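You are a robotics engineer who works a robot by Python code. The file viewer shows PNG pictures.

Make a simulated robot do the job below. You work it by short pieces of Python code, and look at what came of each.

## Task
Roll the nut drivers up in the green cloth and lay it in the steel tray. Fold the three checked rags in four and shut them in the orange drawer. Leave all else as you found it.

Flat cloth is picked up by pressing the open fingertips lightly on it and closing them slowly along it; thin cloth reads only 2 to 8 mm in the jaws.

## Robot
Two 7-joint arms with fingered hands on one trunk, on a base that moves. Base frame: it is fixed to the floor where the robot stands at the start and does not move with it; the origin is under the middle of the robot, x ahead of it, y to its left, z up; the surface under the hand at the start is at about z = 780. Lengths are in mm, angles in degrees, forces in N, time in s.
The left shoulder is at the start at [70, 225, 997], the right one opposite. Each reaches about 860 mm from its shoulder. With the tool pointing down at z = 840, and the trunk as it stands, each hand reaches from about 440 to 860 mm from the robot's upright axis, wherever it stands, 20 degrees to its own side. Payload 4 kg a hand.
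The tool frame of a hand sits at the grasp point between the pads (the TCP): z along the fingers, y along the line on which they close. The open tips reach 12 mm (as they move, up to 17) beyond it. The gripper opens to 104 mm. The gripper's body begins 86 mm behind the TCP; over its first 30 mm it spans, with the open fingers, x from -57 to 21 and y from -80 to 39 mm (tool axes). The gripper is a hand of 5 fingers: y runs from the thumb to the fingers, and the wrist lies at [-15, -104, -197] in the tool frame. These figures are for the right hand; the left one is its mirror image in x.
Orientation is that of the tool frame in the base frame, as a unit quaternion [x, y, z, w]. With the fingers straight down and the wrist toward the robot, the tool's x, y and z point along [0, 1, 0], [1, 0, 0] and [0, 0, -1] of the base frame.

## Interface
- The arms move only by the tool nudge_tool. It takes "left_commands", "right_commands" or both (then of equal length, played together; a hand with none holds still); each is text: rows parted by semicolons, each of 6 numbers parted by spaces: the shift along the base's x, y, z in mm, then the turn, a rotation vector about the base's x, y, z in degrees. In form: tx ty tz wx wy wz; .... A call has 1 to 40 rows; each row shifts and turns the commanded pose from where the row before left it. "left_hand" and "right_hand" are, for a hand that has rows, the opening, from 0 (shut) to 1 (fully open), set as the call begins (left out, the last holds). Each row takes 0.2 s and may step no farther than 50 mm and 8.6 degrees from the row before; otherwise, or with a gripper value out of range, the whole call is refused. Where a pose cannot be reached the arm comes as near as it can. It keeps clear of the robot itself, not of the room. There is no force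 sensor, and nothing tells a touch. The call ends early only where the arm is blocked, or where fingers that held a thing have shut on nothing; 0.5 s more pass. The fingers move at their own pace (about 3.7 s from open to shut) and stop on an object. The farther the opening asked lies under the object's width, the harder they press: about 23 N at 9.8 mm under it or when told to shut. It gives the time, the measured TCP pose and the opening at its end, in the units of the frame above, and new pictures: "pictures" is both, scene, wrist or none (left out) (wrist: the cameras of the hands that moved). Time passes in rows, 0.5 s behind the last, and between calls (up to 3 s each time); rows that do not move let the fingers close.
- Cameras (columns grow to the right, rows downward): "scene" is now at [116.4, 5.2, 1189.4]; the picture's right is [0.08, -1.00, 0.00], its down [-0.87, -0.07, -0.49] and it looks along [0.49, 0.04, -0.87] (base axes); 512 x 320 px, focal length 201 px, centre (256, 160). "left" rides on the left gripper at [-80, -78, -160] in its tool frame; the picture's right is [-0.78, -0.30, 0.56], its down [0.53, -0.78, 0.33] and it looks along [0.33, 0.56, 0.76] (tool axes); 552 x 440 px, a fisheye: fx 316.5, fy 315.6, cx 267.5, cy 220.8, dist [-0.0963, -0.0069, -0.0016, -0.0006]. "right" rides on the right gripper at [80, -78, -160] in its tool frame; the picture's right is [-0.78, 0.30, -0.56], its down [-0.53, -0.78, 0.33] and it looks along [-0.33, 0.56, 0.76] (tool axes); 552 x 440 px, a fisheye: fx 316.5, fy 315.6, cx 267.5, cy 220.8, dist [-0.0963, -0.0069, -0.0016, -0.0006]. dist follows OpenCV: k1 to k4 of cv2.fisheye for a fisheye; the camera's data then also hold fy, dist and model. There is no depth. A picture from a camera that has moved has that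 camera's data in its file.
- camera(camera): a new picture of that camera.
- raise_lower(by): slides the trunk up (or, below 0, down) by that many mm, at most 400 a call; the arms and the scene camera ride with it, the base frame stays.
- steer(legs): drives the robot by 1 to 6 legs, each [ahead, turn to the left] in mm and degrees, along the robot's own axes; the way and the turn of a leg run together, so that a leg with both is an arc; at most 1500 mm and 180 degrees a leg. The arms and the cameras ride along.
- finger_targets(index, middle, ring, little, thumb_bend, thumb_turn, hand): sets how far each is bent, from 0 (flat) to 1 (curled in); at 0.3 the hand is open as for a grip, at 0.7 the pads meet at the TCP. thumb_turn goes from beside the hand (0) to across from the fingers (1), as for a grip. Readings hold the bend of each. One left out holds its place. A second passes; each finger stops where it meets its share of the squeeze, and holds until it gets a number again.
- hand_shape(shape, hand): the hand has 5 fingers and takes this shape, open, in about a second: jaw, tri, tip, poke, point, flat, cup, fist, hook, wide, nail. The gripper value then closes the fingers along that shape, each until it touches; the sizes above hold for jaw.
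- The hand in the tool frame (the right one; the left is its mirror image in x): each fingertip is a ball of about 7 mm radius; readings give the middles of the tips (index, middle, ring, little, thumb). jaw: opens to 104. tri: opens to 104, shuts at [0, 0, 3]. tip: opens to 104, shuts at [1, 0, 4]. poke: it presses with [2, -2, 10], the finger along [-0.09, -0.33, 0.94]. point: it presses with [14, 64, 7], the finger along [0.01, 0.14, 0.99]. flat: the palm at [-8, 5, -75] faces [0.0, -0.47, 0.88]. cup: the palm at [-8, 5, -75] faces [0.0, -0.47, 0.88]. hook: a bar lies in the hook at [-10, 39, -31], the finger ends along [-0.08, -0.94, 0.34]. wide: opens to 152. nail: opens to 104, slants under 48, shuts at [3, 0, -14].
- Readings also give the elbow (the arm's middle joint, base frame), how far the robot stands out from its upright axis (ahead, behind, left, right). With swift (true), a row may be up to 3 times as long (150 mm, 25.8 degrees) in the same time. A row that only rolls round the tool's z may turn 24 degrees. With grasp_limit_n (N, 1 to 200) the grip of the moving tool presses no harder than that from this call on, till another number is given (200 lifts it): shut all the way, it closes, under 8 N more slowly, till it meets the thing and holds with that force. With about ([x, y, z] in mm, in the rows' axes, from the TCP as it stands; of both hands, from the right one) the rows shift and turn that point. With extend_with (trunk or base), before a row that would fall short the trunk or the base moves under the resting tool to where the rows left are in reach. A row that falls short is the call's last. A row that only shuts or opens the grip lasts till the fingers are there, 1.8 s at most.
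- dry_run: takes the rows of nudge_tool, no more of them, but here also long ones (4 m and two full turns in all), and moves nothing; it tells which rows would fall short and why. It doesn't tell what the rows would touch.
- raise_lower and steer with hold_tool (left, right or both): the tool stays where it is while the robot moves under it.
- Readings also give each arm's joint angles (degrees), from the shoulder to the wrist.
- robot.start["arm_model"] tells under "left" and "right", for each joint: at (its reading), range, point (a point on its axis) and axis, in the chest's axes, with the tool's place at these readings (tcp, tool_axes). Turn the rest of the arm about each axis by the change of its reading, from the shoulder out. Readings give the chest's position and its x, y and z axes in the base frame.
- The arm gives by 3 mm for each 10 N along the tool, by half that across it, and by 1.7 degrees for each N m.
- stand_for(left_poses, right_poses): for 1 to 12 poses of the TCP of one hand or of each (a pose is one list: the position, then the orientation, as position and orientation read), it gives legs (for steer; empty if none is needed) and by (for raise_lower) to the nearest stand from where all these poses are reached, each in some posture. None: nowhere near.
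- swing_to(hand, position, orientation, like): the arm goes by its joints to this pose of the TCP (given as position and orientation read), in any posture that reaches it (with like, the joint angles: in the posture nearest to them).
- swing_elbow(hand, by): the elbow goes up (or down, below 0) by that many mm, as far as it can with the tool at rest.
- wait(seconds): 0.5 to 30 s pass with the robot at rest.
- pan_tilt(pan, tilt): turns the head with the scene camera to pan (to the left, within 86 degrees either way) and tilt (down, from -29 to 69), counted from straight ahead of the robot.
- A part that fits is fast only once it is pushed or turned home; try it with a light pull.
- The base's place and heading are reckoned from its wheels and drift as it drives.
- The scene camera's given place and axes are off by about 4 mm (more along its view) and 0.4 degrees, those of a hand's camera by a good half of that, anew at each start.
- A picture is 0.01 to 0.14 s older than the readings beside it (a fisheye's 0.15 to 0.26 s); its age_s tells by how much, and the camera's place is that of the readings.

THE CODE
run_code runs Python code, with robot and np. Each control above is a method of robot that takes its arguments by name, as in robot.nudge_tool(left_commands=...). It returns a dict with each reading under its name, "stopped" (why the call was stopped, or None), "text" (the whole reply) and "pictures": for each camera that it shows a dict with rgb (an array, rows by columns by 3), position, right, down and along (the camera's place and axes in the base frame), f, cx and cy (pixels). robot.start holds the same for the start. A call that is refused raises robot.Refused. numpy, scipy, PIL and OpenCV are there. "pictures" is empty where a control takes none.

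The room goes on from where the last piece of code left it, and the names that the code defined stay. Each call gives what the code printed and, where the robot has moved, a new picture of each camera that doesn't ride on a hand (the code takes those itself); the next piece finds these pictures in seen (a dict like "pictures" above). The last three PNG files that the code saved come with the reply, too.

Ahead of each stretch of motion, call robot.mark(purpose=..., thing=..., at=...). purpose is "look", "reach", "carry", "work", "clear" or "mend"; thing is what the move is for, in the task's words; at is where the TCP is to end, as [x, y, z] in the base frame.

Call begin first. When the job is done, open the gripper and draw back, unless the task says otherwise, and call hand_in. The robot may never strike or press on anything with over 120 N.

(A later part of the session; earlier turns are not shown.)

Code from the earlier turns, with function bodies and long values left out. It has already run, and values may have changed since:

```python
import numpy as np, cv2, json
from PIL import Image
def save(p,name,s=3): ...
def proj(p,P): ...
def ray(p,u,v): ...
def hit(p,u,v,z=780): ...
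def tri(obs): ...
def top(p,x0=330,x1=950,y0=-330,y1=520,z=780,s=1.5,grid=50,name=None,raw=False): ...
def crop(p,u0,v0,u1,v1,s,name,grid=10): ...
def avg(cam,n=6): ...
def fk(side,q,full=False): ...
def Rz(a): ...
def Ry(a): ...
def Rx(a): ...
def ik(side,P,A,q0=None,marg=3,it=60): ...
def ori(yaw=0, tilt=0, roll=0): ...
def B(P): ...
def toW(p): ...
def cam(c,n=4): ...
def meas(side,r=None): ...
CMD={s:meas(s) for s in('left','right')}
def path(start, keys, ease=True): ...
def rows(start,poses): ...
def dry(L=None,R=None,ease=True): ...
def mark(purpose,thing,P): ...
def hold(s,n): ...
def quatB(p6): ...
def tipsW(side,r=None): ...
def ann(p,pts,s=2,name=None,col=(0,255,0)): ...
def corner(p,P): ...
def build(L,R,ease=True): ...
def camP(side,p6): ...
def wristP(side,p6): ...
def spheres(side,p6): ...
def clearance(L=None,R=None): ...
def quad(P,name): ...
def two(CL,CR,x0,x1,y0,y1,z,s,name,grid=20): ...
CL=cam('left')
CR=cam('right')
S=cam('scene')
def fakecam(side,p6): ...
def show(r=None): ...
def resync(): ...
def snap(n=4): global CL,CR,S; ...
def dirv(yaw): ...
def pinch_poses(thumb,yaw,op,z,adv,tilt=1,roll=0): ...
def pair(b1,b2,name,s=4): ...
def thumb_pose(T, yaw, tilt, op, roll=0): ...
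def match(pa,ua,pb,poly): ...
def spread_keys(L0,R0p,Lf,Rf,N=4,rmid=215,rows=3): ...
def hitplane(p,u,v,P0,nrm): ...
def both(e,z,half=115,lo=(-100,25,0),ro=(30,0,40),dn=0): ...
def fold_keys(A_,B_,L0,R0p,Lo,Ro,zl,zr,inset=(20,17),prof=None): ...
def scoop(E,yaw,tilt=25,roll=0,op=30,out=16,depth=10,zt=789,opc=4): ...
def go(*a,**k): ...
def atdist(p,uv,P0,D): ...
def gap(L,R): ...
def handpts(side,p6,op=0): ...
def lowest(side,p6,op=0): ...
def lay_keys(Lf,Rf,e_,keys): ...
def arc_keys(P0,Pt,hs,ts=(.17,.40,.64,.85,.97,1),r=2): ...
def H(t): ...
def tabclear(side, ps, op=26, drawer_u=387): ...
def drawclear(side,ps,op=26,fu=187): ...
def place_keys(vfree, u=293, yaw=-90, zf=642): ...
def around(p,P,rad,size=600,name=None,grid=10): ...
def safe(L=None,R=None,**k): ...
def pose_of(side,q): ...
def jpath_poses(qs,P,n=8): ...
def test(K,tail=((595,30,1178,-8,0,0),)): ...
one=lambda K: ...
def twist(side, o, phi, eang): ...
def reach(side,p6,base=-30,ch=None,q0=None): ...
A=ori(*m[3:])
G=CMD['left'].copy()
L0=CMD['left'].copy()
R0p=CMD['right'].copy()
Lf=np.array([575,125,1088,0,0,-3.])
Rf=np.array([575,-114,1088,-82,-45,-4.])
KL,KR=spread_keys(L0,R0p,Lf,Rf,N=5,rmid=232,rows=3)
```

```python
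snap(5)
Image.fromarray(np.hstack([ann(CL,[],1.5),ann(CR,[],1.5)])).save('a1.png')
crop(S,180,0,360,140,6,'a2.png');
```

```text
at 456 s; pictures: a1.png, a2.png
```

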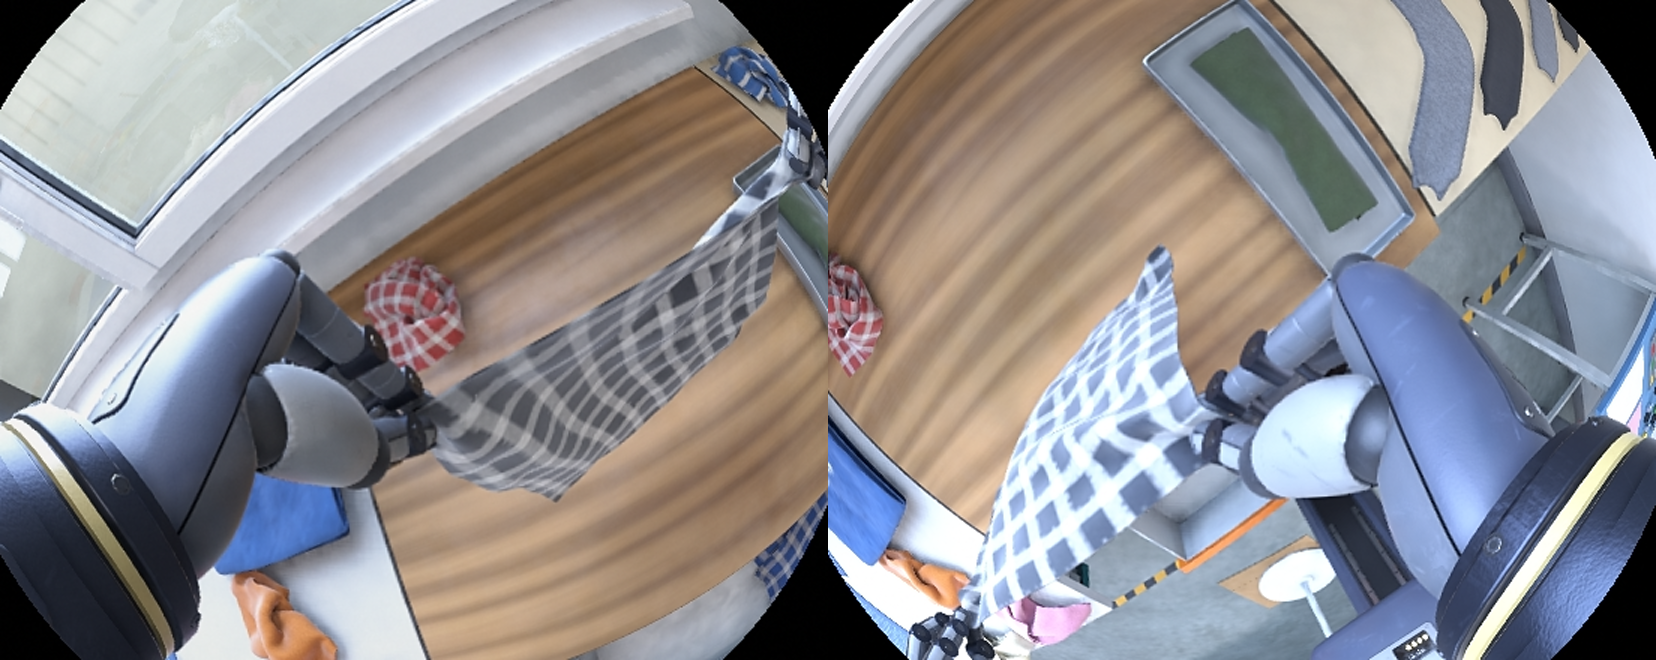

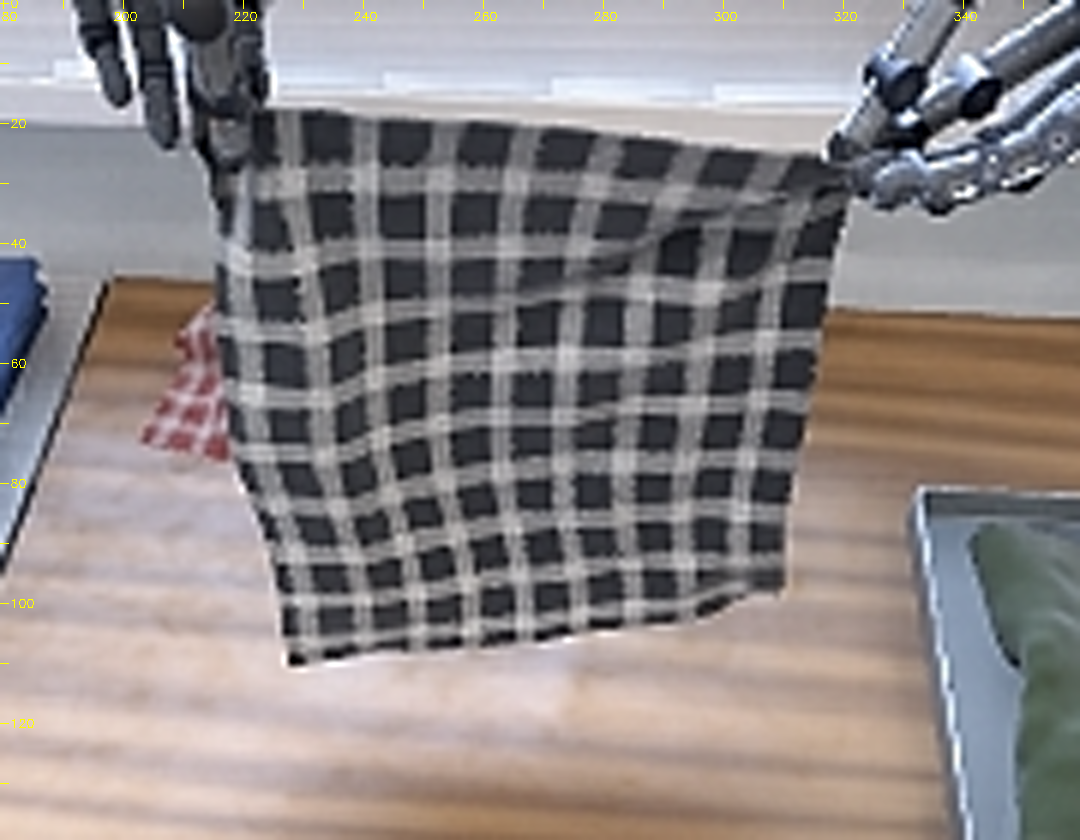

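```python
print('BL',tri([(S,227,110.5),(CL,371.5,334)]))
print('BR',tri([(S,310,98),(CR,222,164)]))
print('mid',match(S,(267,106),CL,[(371.5,334),(395,310),(440,278),(490,228)]))
for p in [(600,-105,810,-82,-45,-4),(600,-105,810,-95,-35,-10),(600,-105,810,-110,-30,-10),(400,-114,915,-82,-45,-4),(400,-114,915,-90,-35,0)]:
    print(p,reach('right',p)[:2],lowest('right',np.array(p,float),0),twist('right',p[3:],90,-12))
for p in [(600,125,800,0,-20,-3),(400,125,915,0,25,-3),(400,125,915,0,10,-3)]:
    print(p,reach('left',p)[:2],lowest('left',np.array(p,float),0))
```

```text
BL (array([550.1, 135.5, 820.4]), array([3.4, 3.4]))
BR (array([ 596.8, -129.9,  852. ]), array([0.9, 0.9]))
mid (array([569.3,   6.5, 832.6]), np.float64(0.6), array([443.44827586, 274.55172414]))
(600, -105, 810, -82, -45, -4) (np.float64(0.1), [89.0, 21.0, -111.0, 57.0, 110.0, -71.0, 111.0]) 794.9 (87, 51)
(600, -105, 810, -95, -35, -10) (np.float64(0.1), [91.0, 14.0, -115.0, 52.0, 110.0, -79.0, 123.0]) 794.9 (76, 56)
(600, -105, 810, -110, -30, -10) (np.float64(0.2), [92.0, 12.0, -118.0, 52.0, 111.0, -81.0, 140.0]) 795.2 (67, 56)
(400, -114, 915, -82, -45, -4) (np.float64(0.1), [109.0, 46.0, -113.0, 117.0, 105.0, -71.0, 144.0]) 899.9 (87, 51)
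(400, -114, 915, -90, -35, 0) (np.float64(0.2), [114.0, 39.0, -117.0, 120.0, 100.0, -73.0, 165.0]) 900.7 (84, 56)
(600, 125, 800, 0, -20, -3) (np.float64(0.1), [72.0, 26.0, -79.0, 70.0, 63.0, -73.0, 47.0]) 786.3
(400, 125, 915, 0, 25, -3) (np.float64(34.7), [72.0, 43.0, -94.0, 141.0, 11.0, -99.0, 95.0]) 901.9
(400, 125, 915, 0, 10, -3) (np.float64(10.2), [73.0, 47.0, -82.0, 141.0, 34.0, -94.0, 89.0]) 903.7
at 456 s; pictures: none, as the robot has not moved
```

```python
Lk=[((625,125,1068,0,4,-3),4),((632,125,1046,0,8,-3),2),((597,125,1028,-3,10,-3),2),((552,125,988,-6,8,-3),3),((492,125,932,-10,4,-3),3),((436,125,896,-14,0,-3),4)]
Rk=[((622,-114,1056,-82,-45,-4),4),((627,-113,1026,-82,-45,-4),2),((592,-113,1009,-82,-45,-4),2),((546,-113,972,-82,-45,-4),3),((484,-114,922,-82,-45,-4),3),((426,-114,892,-82,-45,-4),4)]
KL=[(np.array(p,float),n) for p,n in Lk]; KR=[(np.array(p,float),n) for p,n in Rk]
for a,b in zip(KL,KR): print(np.linalg.norm(a[0][:3]-b[0][:3]).round(1),end=' ')
mark('work','black checked rag',KL[-1][0])
safe(KL,KR)
snap(5)
two(CL,CR,380,720,-190,200,781,2.2,'a1.png')
crop(S,180,60,360,180,6,'a2.png');
```

```text
239.3 238.9 238.8 238.6 239.3 239.2 t 460.0 stopped None chest z 1131.9
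  left [436.2, 124.7, 895.7, -14.2, 0.3, -2.8] err [0.2, -0.3, -0.3, -0.2, 0.3, 0.2] w 0.0 q [73, 52, -79, 130, 47, -76, 67] elb [252, 471, 1069]
  right [426.0, -114.0, 891.5, -82.2, -45.2, -3.9] err [-0.0, -0.0, -0.5, -0.2, -0.2, 0.1] w 0.0 q [105, 44, -114, 111, 103, -69, 142] elb [287, -441, 1190]
at 460 s; pictures: scene, a1.png, a2.png
```

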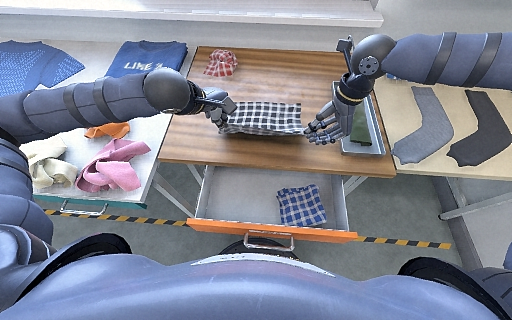

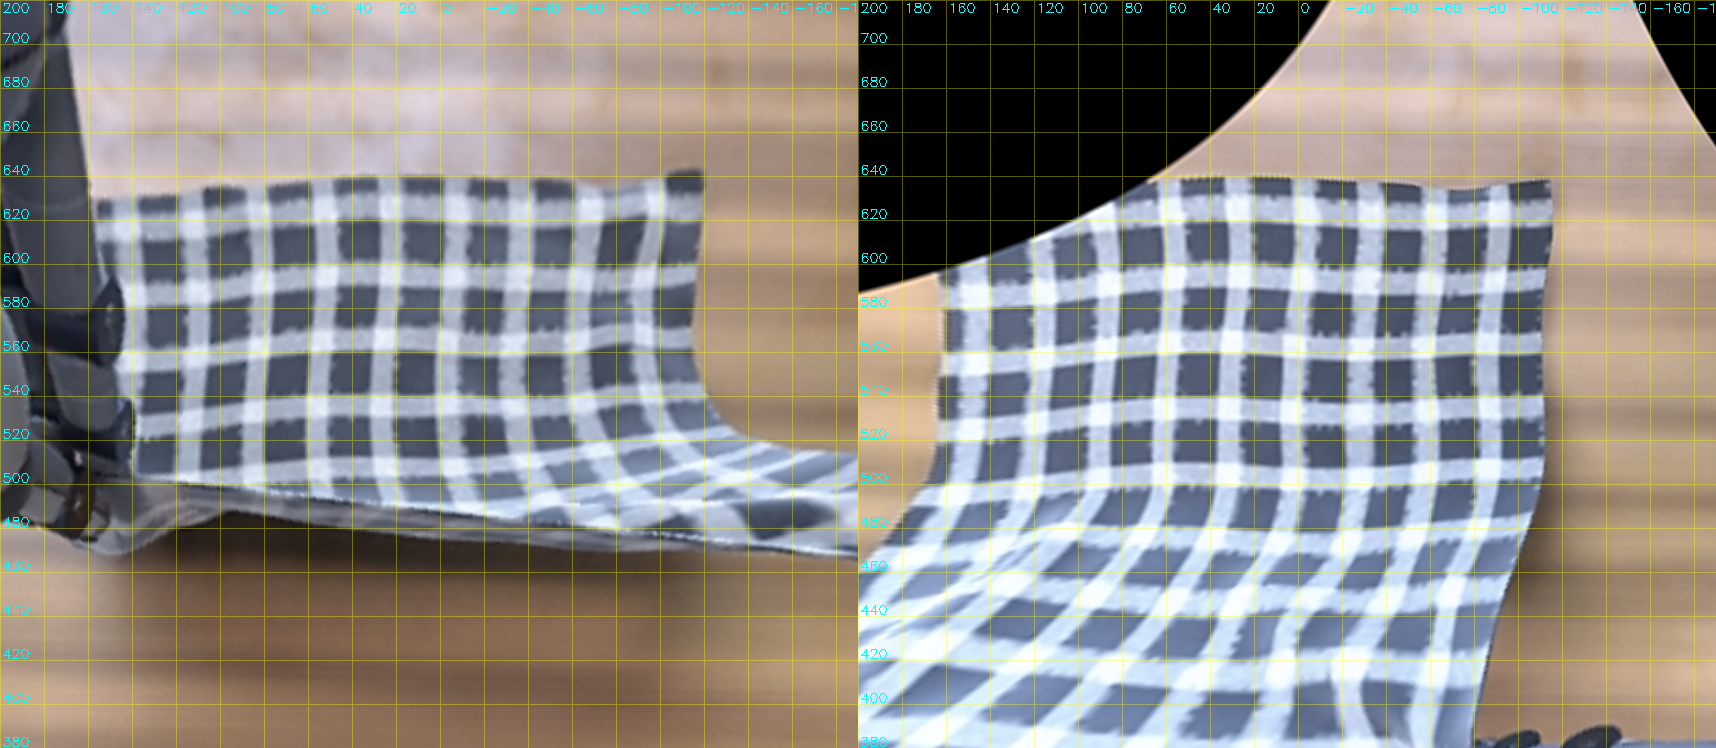

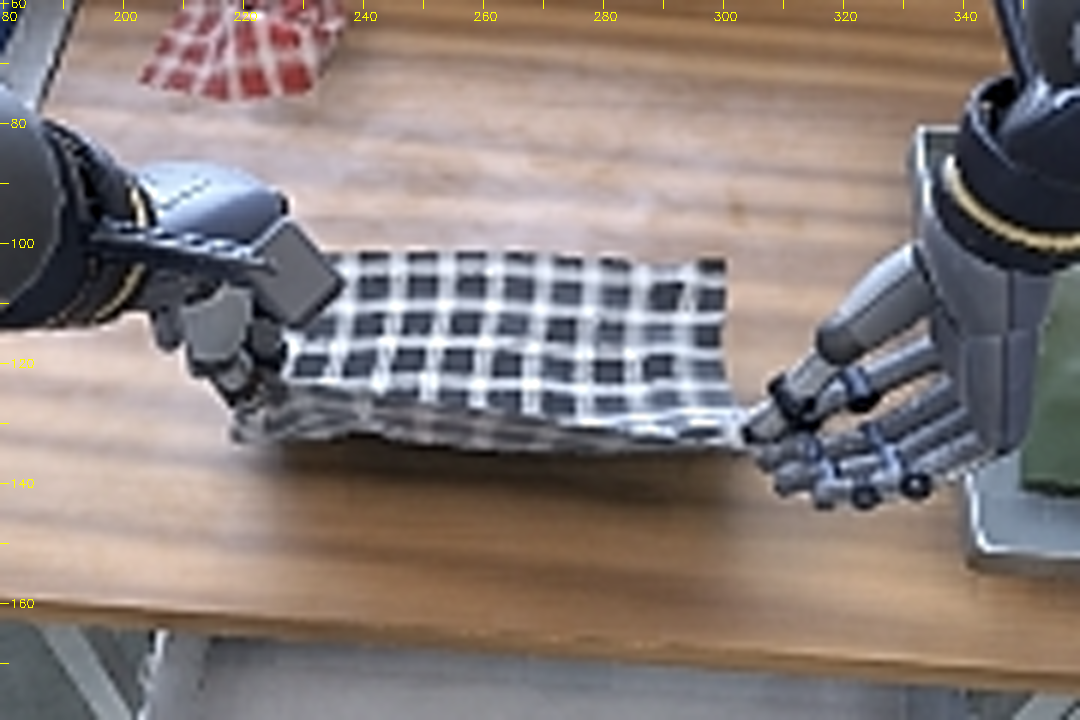

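```python
L0=CMD['left'].copy(); R0p=CMD['right'].copy()
Lt=(608,143,799,-4,-20,-3); Rt=(584,-94,809,-106,-30,-10)
KL=arc_keys(L0,Lt,(108,104,88,60,34,19)); KR=arc_keys(R0p,Rt,(106,102,88,64,42,29))
for a,b in zip(KL,KR): print(np.linalg.norm(a[0][:3]-b[0][:3]).round(1),gap(a[0],b[0]),end=' | ')
print(lowest('left',np.array(Lt,float),0),lowest('right',np.array(Rt,float),0))
mark('work','black checked rag',Lt)
safe(KL,KR)
snap(5)
two(CL,CR,440,700,-170,200,788,2.3,'a1.png')
crop(S,200,70,340,160,8,'a2.png');
Image.fromarray(np.hstack([ann(CL,[],1.5),ann(CR,[],1.5)])).save('a3.png')
```

```text
239.0 175.0 | 238.7 155.0 | 238.5 135.0 | 238.3 120.0 | 238.4 113.0 | 238.4 112.0 | 785.3 794.2
t 462.9 stopped None chest z 1132.7
  left [608.4, 142.9, 798.9, -4.1, -19.6, -3.1] err [0.4, -0.1, -0.1, -0.1, 0.4, -0.1] w 0.0 q [72, 27, -80, 69, 66, -71, 40] elb [330, 358, 1044]
  right [583.5, -94.0, 808.8, -106.2, -30.2, -9.6] err [-0.5, 0.0, -0.2, -0.2, -0.2, 0.4] w 0.0 q [92, 14, -115, 59, 108, -80, 142] elb [367, -287, 1134]
at 463 s; pictures: scene, a1.png, a2.png, a3.png
```

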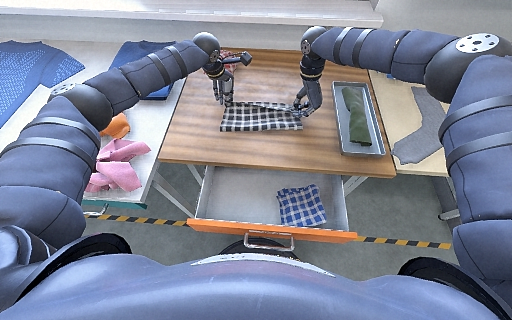

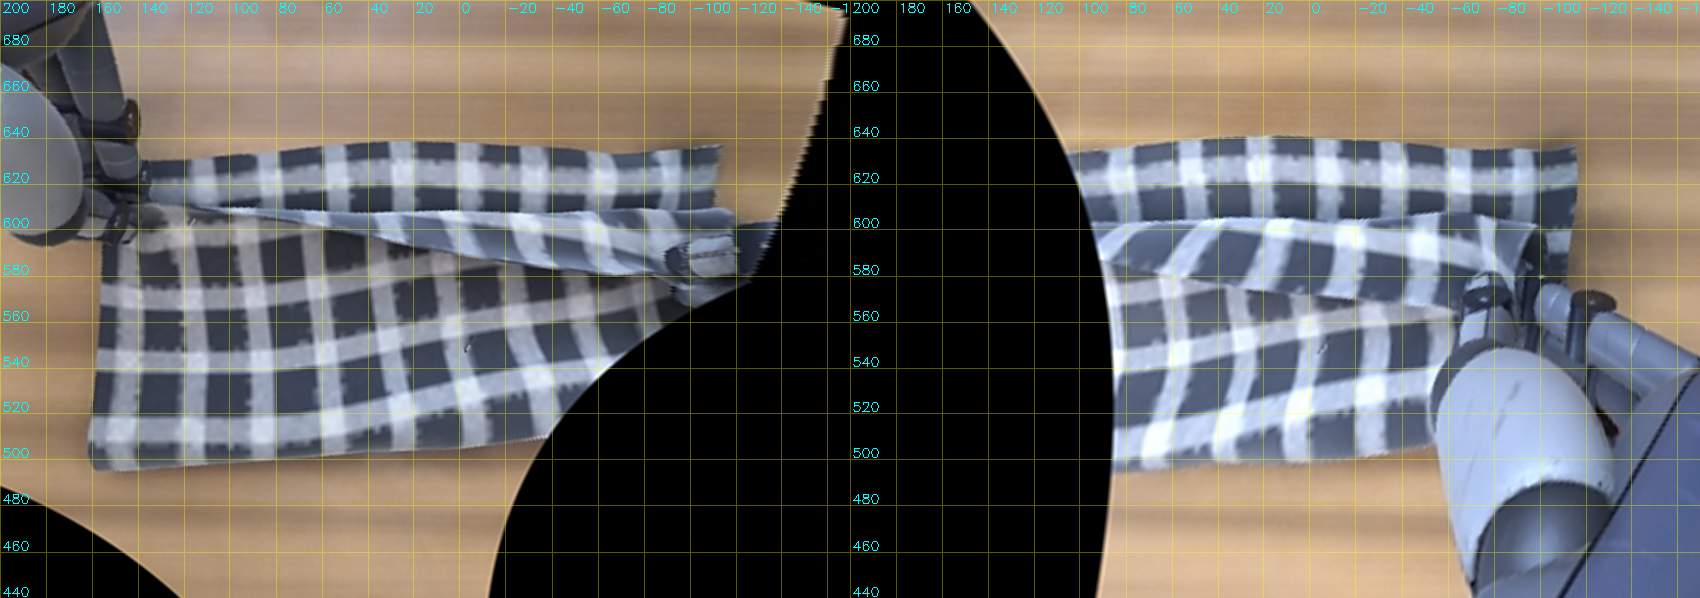

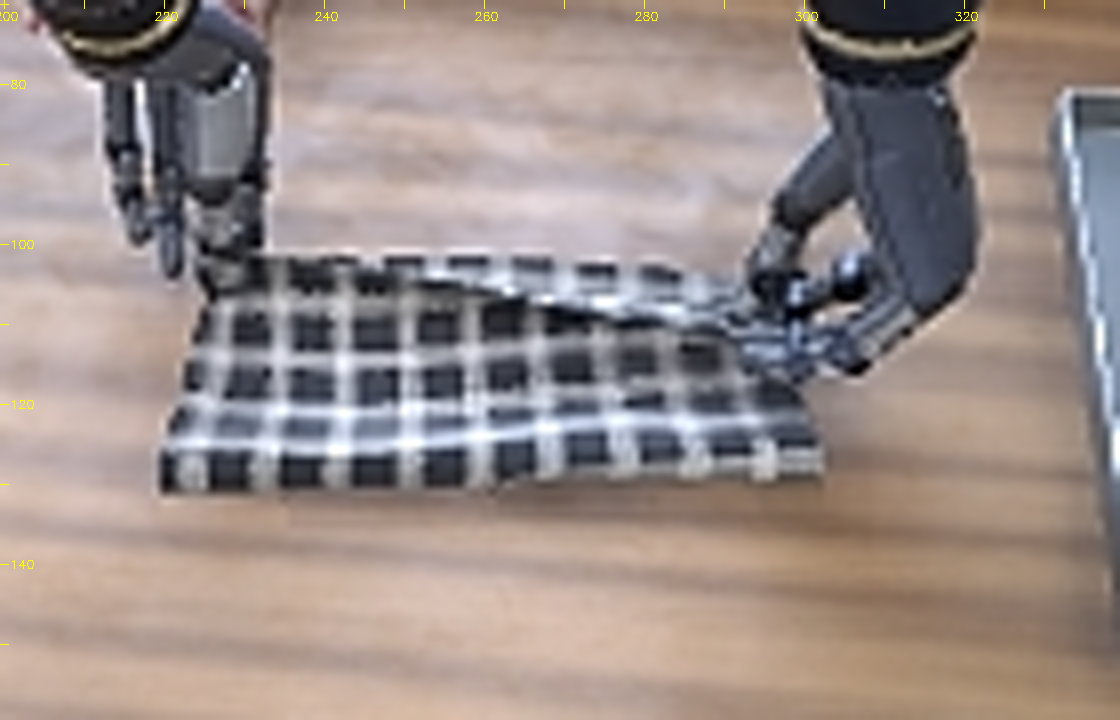

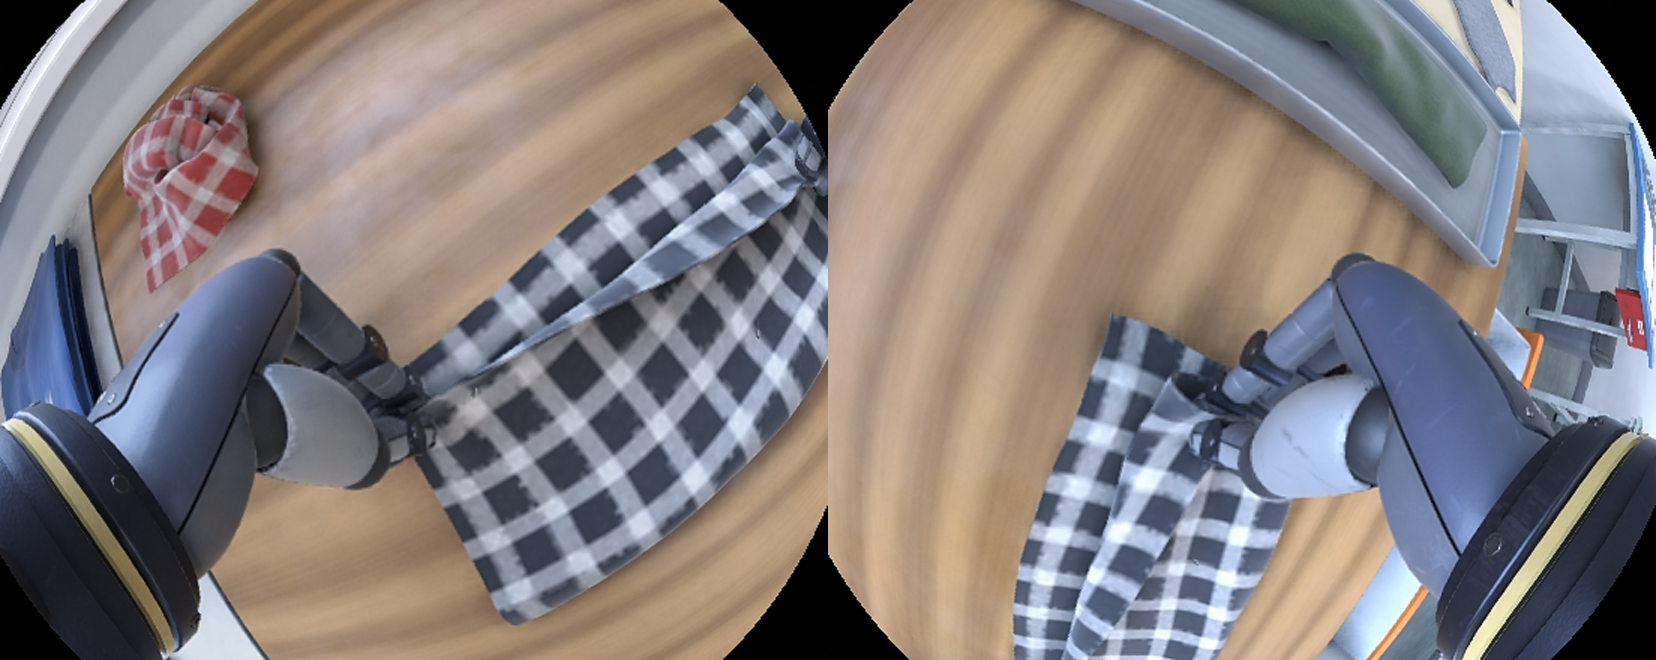

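```python
R0p=CMD['right'].copy()
r1=R0p+[8,-4,4,0,0,0]; r2=R0p+[26,-22,26,4,4,0]; r3=np.array([600,-135,880,-80,-20,0.])
mark('clear','black checked rag',r3)
safe(R=[(r1,3),(r2,3),(r3,4)],rh=30)
snap(5)
two(CL,CR,440,700,-170,200,786,2.3,'a1.png')
crop(S,200,70,340,160,8,'a2.png');
```

```text
t 465.4 stopped None chest z 1131.4
  left [608.3, 142.8, 799.0, -4.1, -19.6, -3.1] err [0.3, -0.2, -0.0, -0.1, 0.4, -0.1] w 0.0 q [72, 27, -80, 69, 66, -71, 40] elb [330, 358, 1043]
  right [599.4, -135.4, 880.0, -80.2, -20.1, 0.2] err [-0.6, -0.4, 0.0, -0.2, -0.1, 0.2] w 31.1 q [103, 17, -120, 69, 98, -81, 129] elb [357, -305, 1194]
at 465 s; pictures: scene, a1.png, a2.png
```

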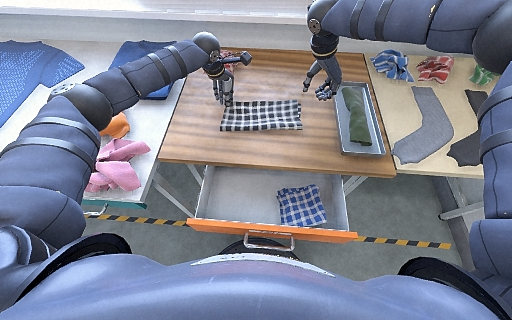

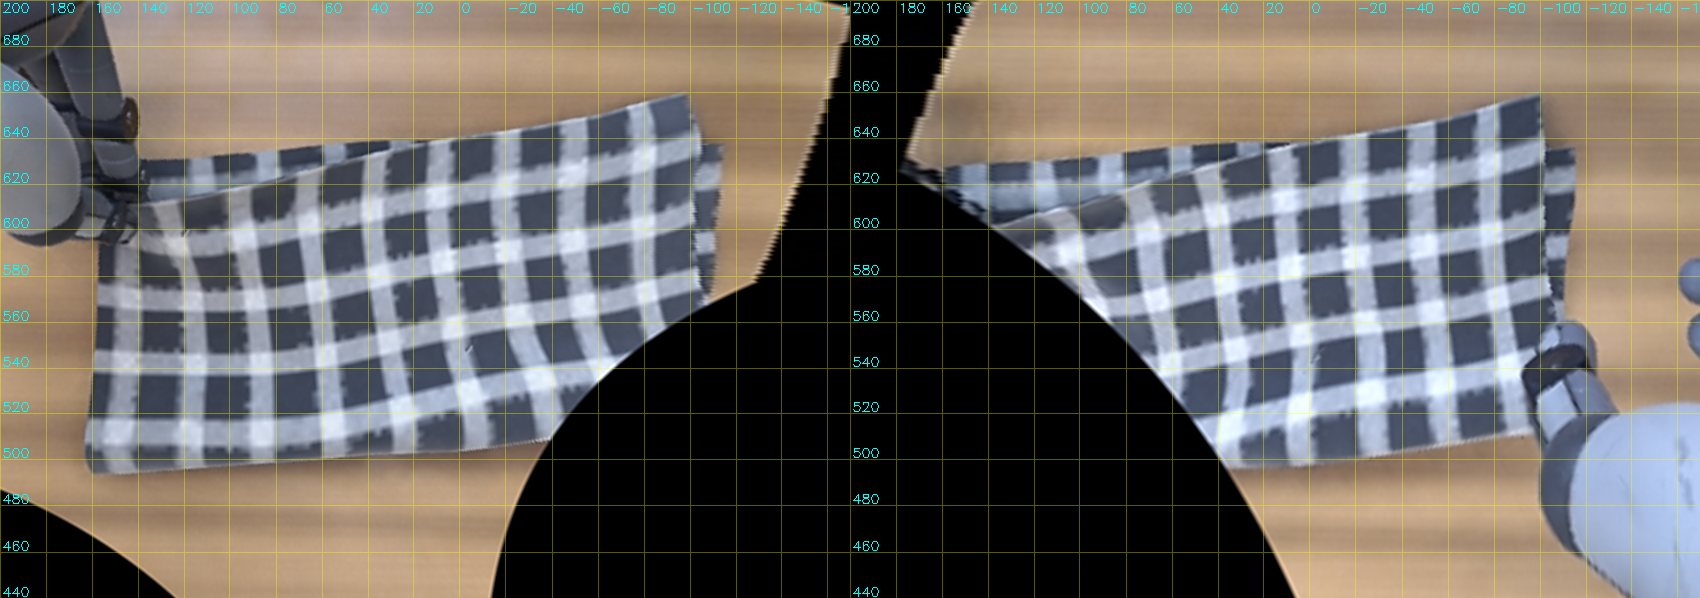

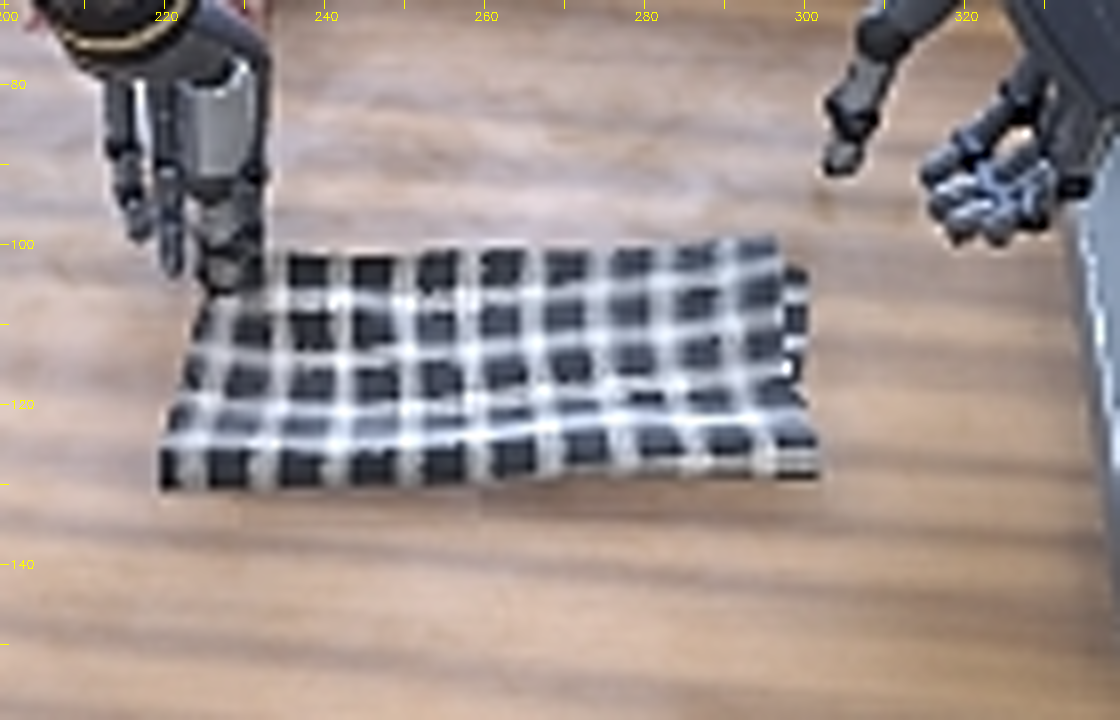

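```python
L0=CMD['left'].copy()
l1=L0+[5,4,2,0,0,0]; l2=L0+[14,22,26,0,4,-3]; l3=np.array([600,250,900,0,0,-30.]); l4=np.array([590,290,960,0,0,-55.])
P0,P1=pinch_poses((479,130),0,32,793.2,12,tilt=4)
ra=np.array([560,-90,900,-50,-10,0.]); rb=np.array([512,70,865,-8,2,0.]); rc=P0+[0,0,32,0,0,0]
KL=[(l1,3),(l2,3),(l3,5),(l4,6)]; KR=[(CMD['right'].copy(),3),(ra,5),(rb,6),(rc,4)]
print(clearance(KL,KR), gap(l4,P0), reach('left',l4), reach('right',P0))
mark('reach','black checked rag',P0)
safe(KL,KR,lh=26,rh=32)
snap(5)
two(CL,CR,440,700,-140,220,786,2.3,'a1.png')
top(S,440,700,-140,220,786,2.3,20,'a2.png');
```

```text
[137, 138, 139, 139, 138, 132, 123, 120, 125, 131, 131, 128, 127, 134, 146, 147, 143, 140, 137, 134, 133] 137.0 (np.float64(0.1), [53.0, 63.0, -50.0, 82.0, 118.0, -46.0, 15.0], [180.0, 511.0, 1044.0]) (np.float64(0.1), [100.0, -14.0, -129.0, 83.0, 59.0, -60.0, 116.0], [354.0, -130.0, 1172.0])
t 470.1 stopped None chest z 1131.0
  left [590.0, 289.9, 960.3, 0.3, 0.4, -54.8] err [-0.0, -0.1, 0.3, 0.3, 0.4, 0.2] w 26.3 q [55, 64, -53, 83, 119, -44, 15] elb [179, 514, 1049]
  right [501.9, 129.8, 824.7, -0.2, 3.9, 0.2] err [-0.6, -0.2, -0.5, -0.2, -0.1, 0.2] w 31.8 q [87, -4, -107, 86, 46, -78, 102] elb [369, -182, 1107]
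at 470 s; pictures: scene, a1.png, a2.png
```

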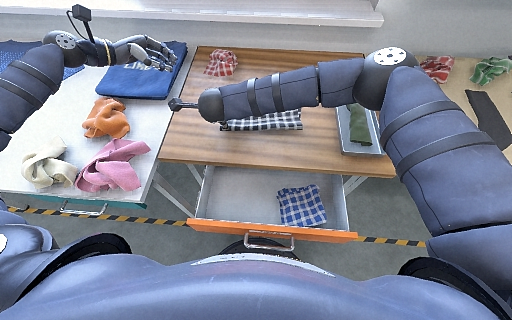

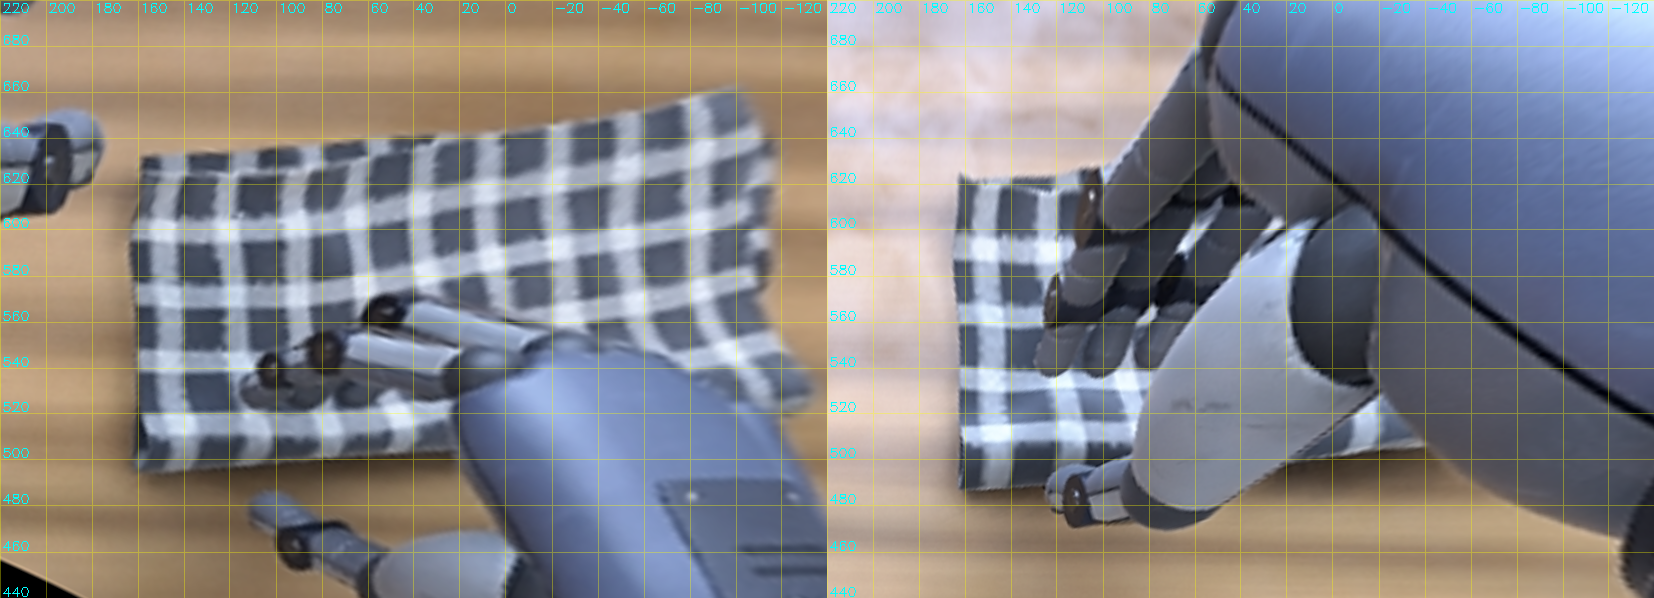

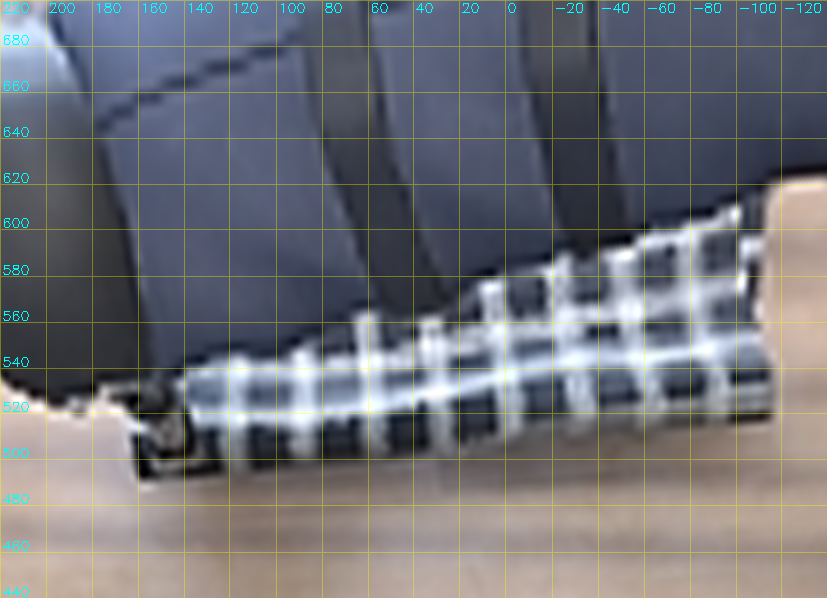

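```python
P0,P1=pinch_poses((477.5,131),0,32,793.2,12,tilt=4)
mark('reach','black checked rag',P1)
safe(R=[(P0,3)])
safe(R=[(P1,6),(P1,2)],rh=0,grasp_limit_n=14,ease=False)
snap(5)
Image.fromarray(np.hstack([around(CR,P1[:3],70,750),around(CL,P1[:3],70,750)])).save('a1.png')
```

```text
t 471.2 stopped None chest z 1132.4
  left [589.6, 289.7, 960.6, 0.3, 0.4, -54.8] err [-0.4, -0.3, 0.6, 0.3, 0.4, 0.2] w 26.3 q [55, 64, -53, 83, 119, -44, 15] elb [179, 514, 1050]
  right [500.9, 131.0, 793.7, -0.3, 3.9, 0.3] err [-0.1, 0.0, 0.5, -0.3, -0.1, 0.3] w 32.2 q [78, -4, -104, 83, 38, -79, 99] elb [362, -185, 1061]
t 473.2 stopped None chest z 1130.9
  left [589.8, 289.8, 960.3, 0.3, 0.4, -54.8] err [-0.2, -0.2, 0.3, 0.3, 0.4, 0.2] w 26.3 q [55, 64, -53, 83, 119, -44, 15] elb [179, 514, 1049]
  right [513.0, 130.9, 793.8, -0.3, 3.9, 0.3] err [0.0, -0.1, 0.6, -0.3, -0.1, 0.3] w 0.0 q [71, -2, -94, 81, 30, -82, 91] elb [353, -190, 1022]
at 473 s; pictures: scene, a1.png
```

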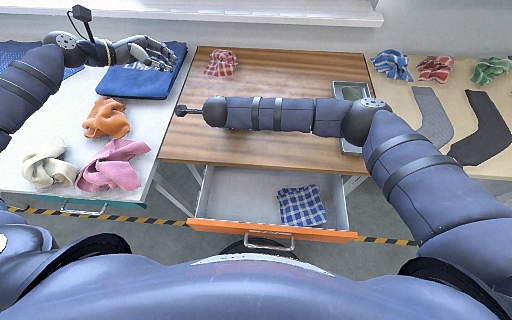

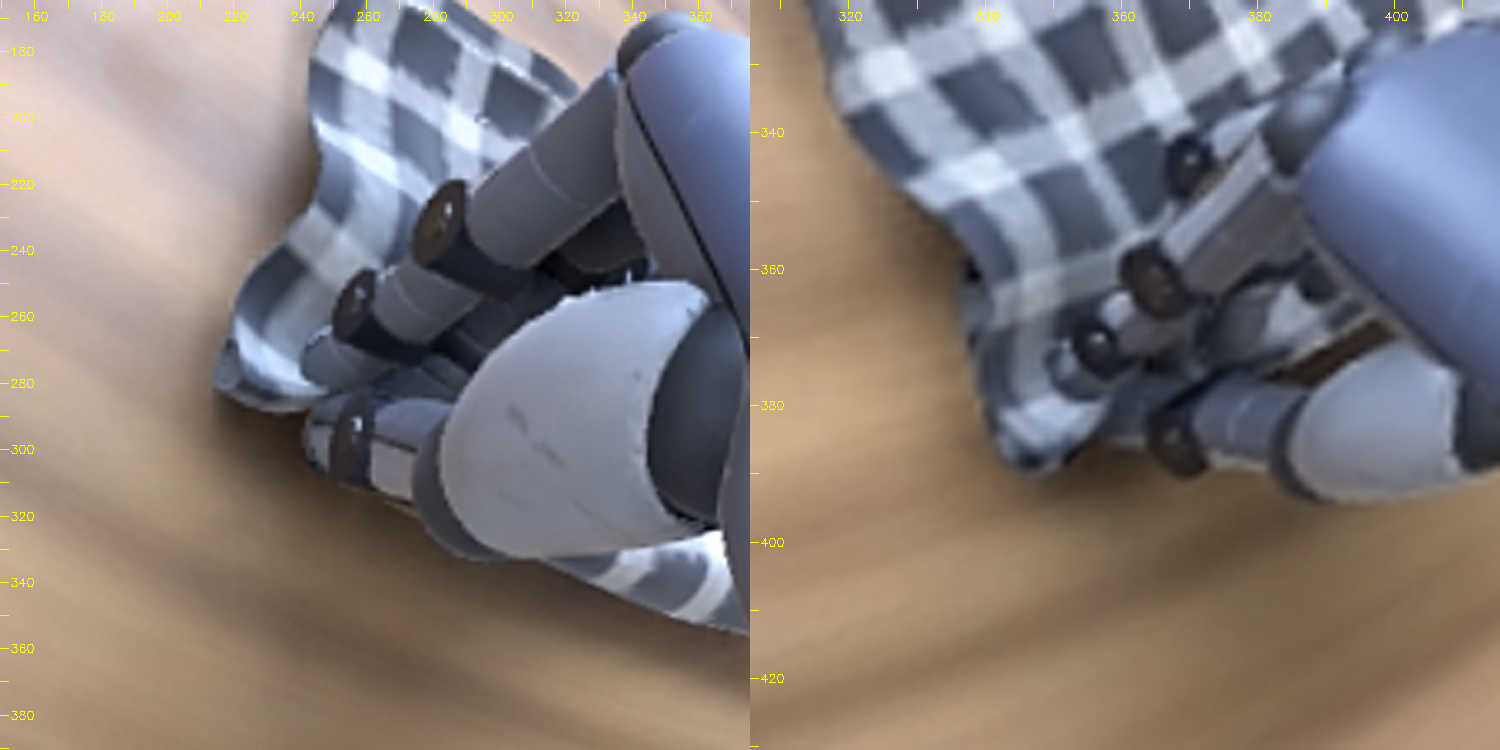

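```python
KR=[(np.array([515,127,835,0,4,2.]),3),(np.array([545,80,930,-10,2,14.]),4),(np.array([582,30,1020,-25,0,30.]),4),(np.array([604,5,1078,-35,0,38.]),4)]
KL=[(CMD['left'].copy(),7),(np.array([580,205,985,0,0,-62.]),8)]
print(clearance(KL,KR))
mark('work','black checked rag',KR[-1][0])
safe(KL,KR)
```

```text
[128, 128, 129, 135, 148, 168, 191, 206, 223, 230, 228, 224, 221, 219, 219]
t 476.8 stopped None chest z 1131.5
  left [580.0, 204.2, 985.2, 0.3, 0.4, -61.6] err [0.0, -0.8, 0.2, 0.3, 0.4, 0.4] w 26.3 q [56, 61, -55, 94, 112, -35, 30] elb [189, 507, 1044]
  right [603.7, 4.8, 1077.7, -35.1, 0.0, 38.2] err [-0.3, -0.2, -0.3, -0.1, 0.0, 0.2] w 0.0 q [82, 19, -64, 99, 38, -93, 113] elb [358, -316, 1098]
at 477 s; pictures: scene
```

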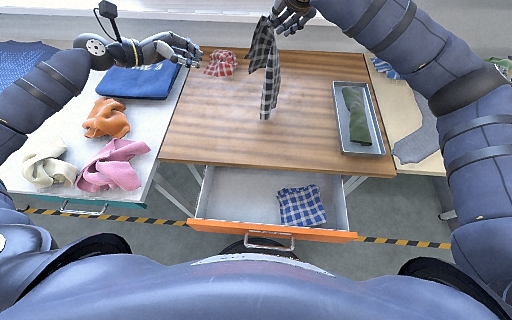

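```python
snap(6)
Image.fromarray(np.hstack([ann(CL,[],1.5),ann(CR,[],1.5)])).save('a1.png')
crop(S,190,0,330,130,7,'a2.png');
```

```text
at 480 s; pictures: a1.png, a2.png
```

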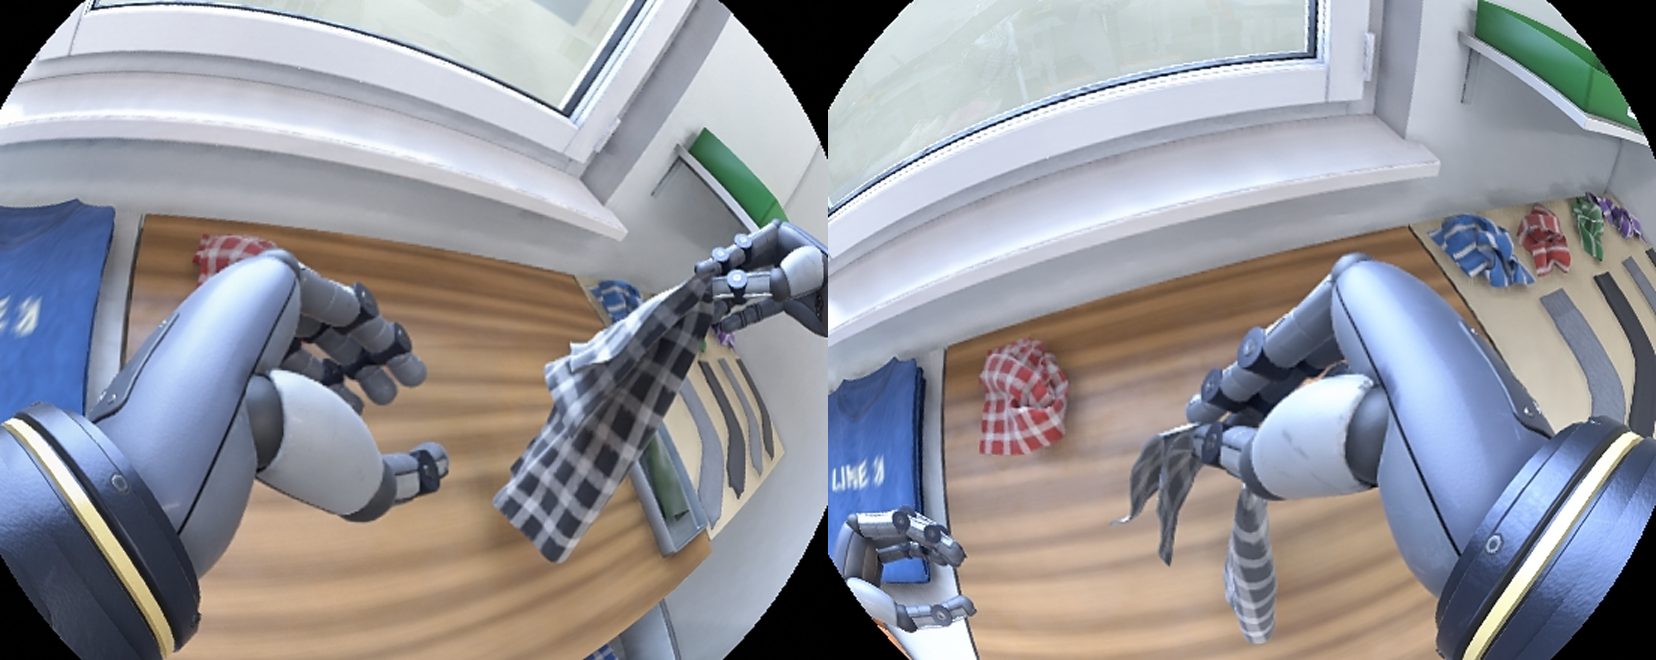

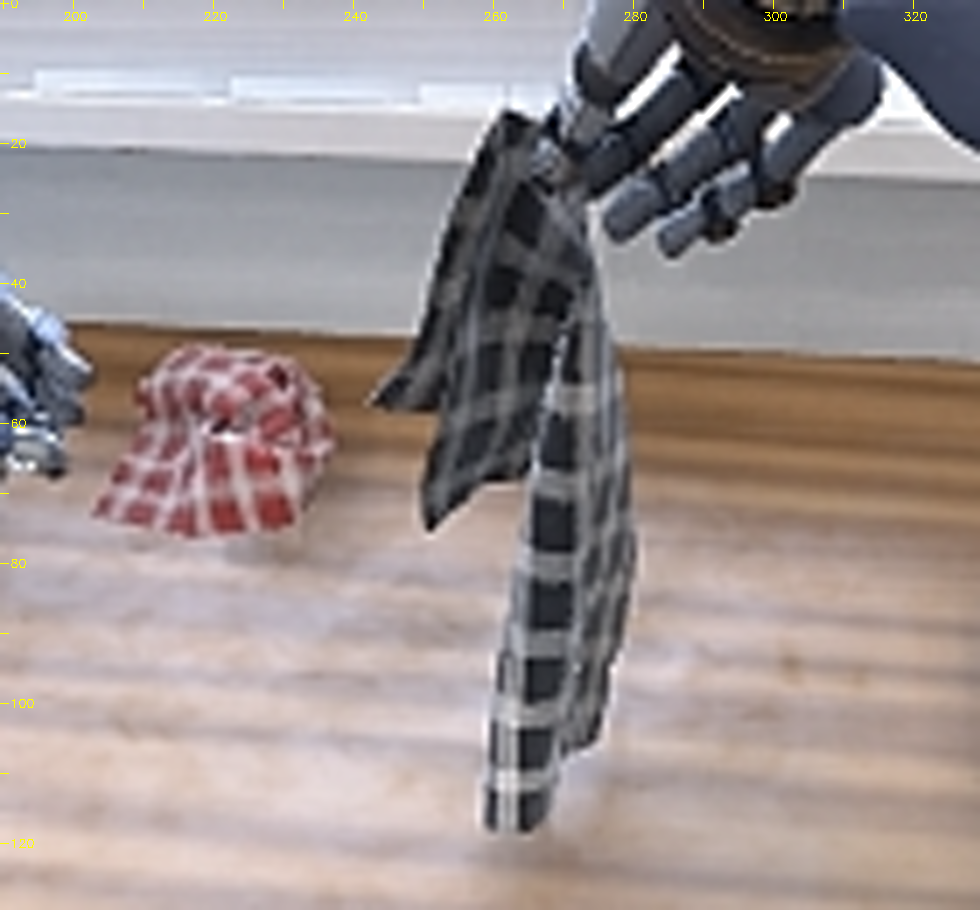

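```python
snap(8)
a=crop(CL,330,170,490,330,5.5,None); b=crop(CR,160,260,320,420,5.5,None)
Image.fromarray(np.hstack([a,b])).save('a1.png')
crop(S,235,5,285,85,12,'a2.png');
c1=tri([(S,242.5,57.5),(CR,189,349)]); c2=tri([(S,250.5,75.5),(CR,227,377)])
print(c1,proj(CL,c1[0]),c2,proj(CL,c2[0]))
```

```text
(array([599.7,  83.1, 979. ]), array([0.4, 0.4])) [377.37584882 253.46689129] (array([570.7,  59.7, 945.3]), array([0.4, 0.4])) [382.48799037 295.70622875]
at 480 s; pictures: a1.png, a2.png
```

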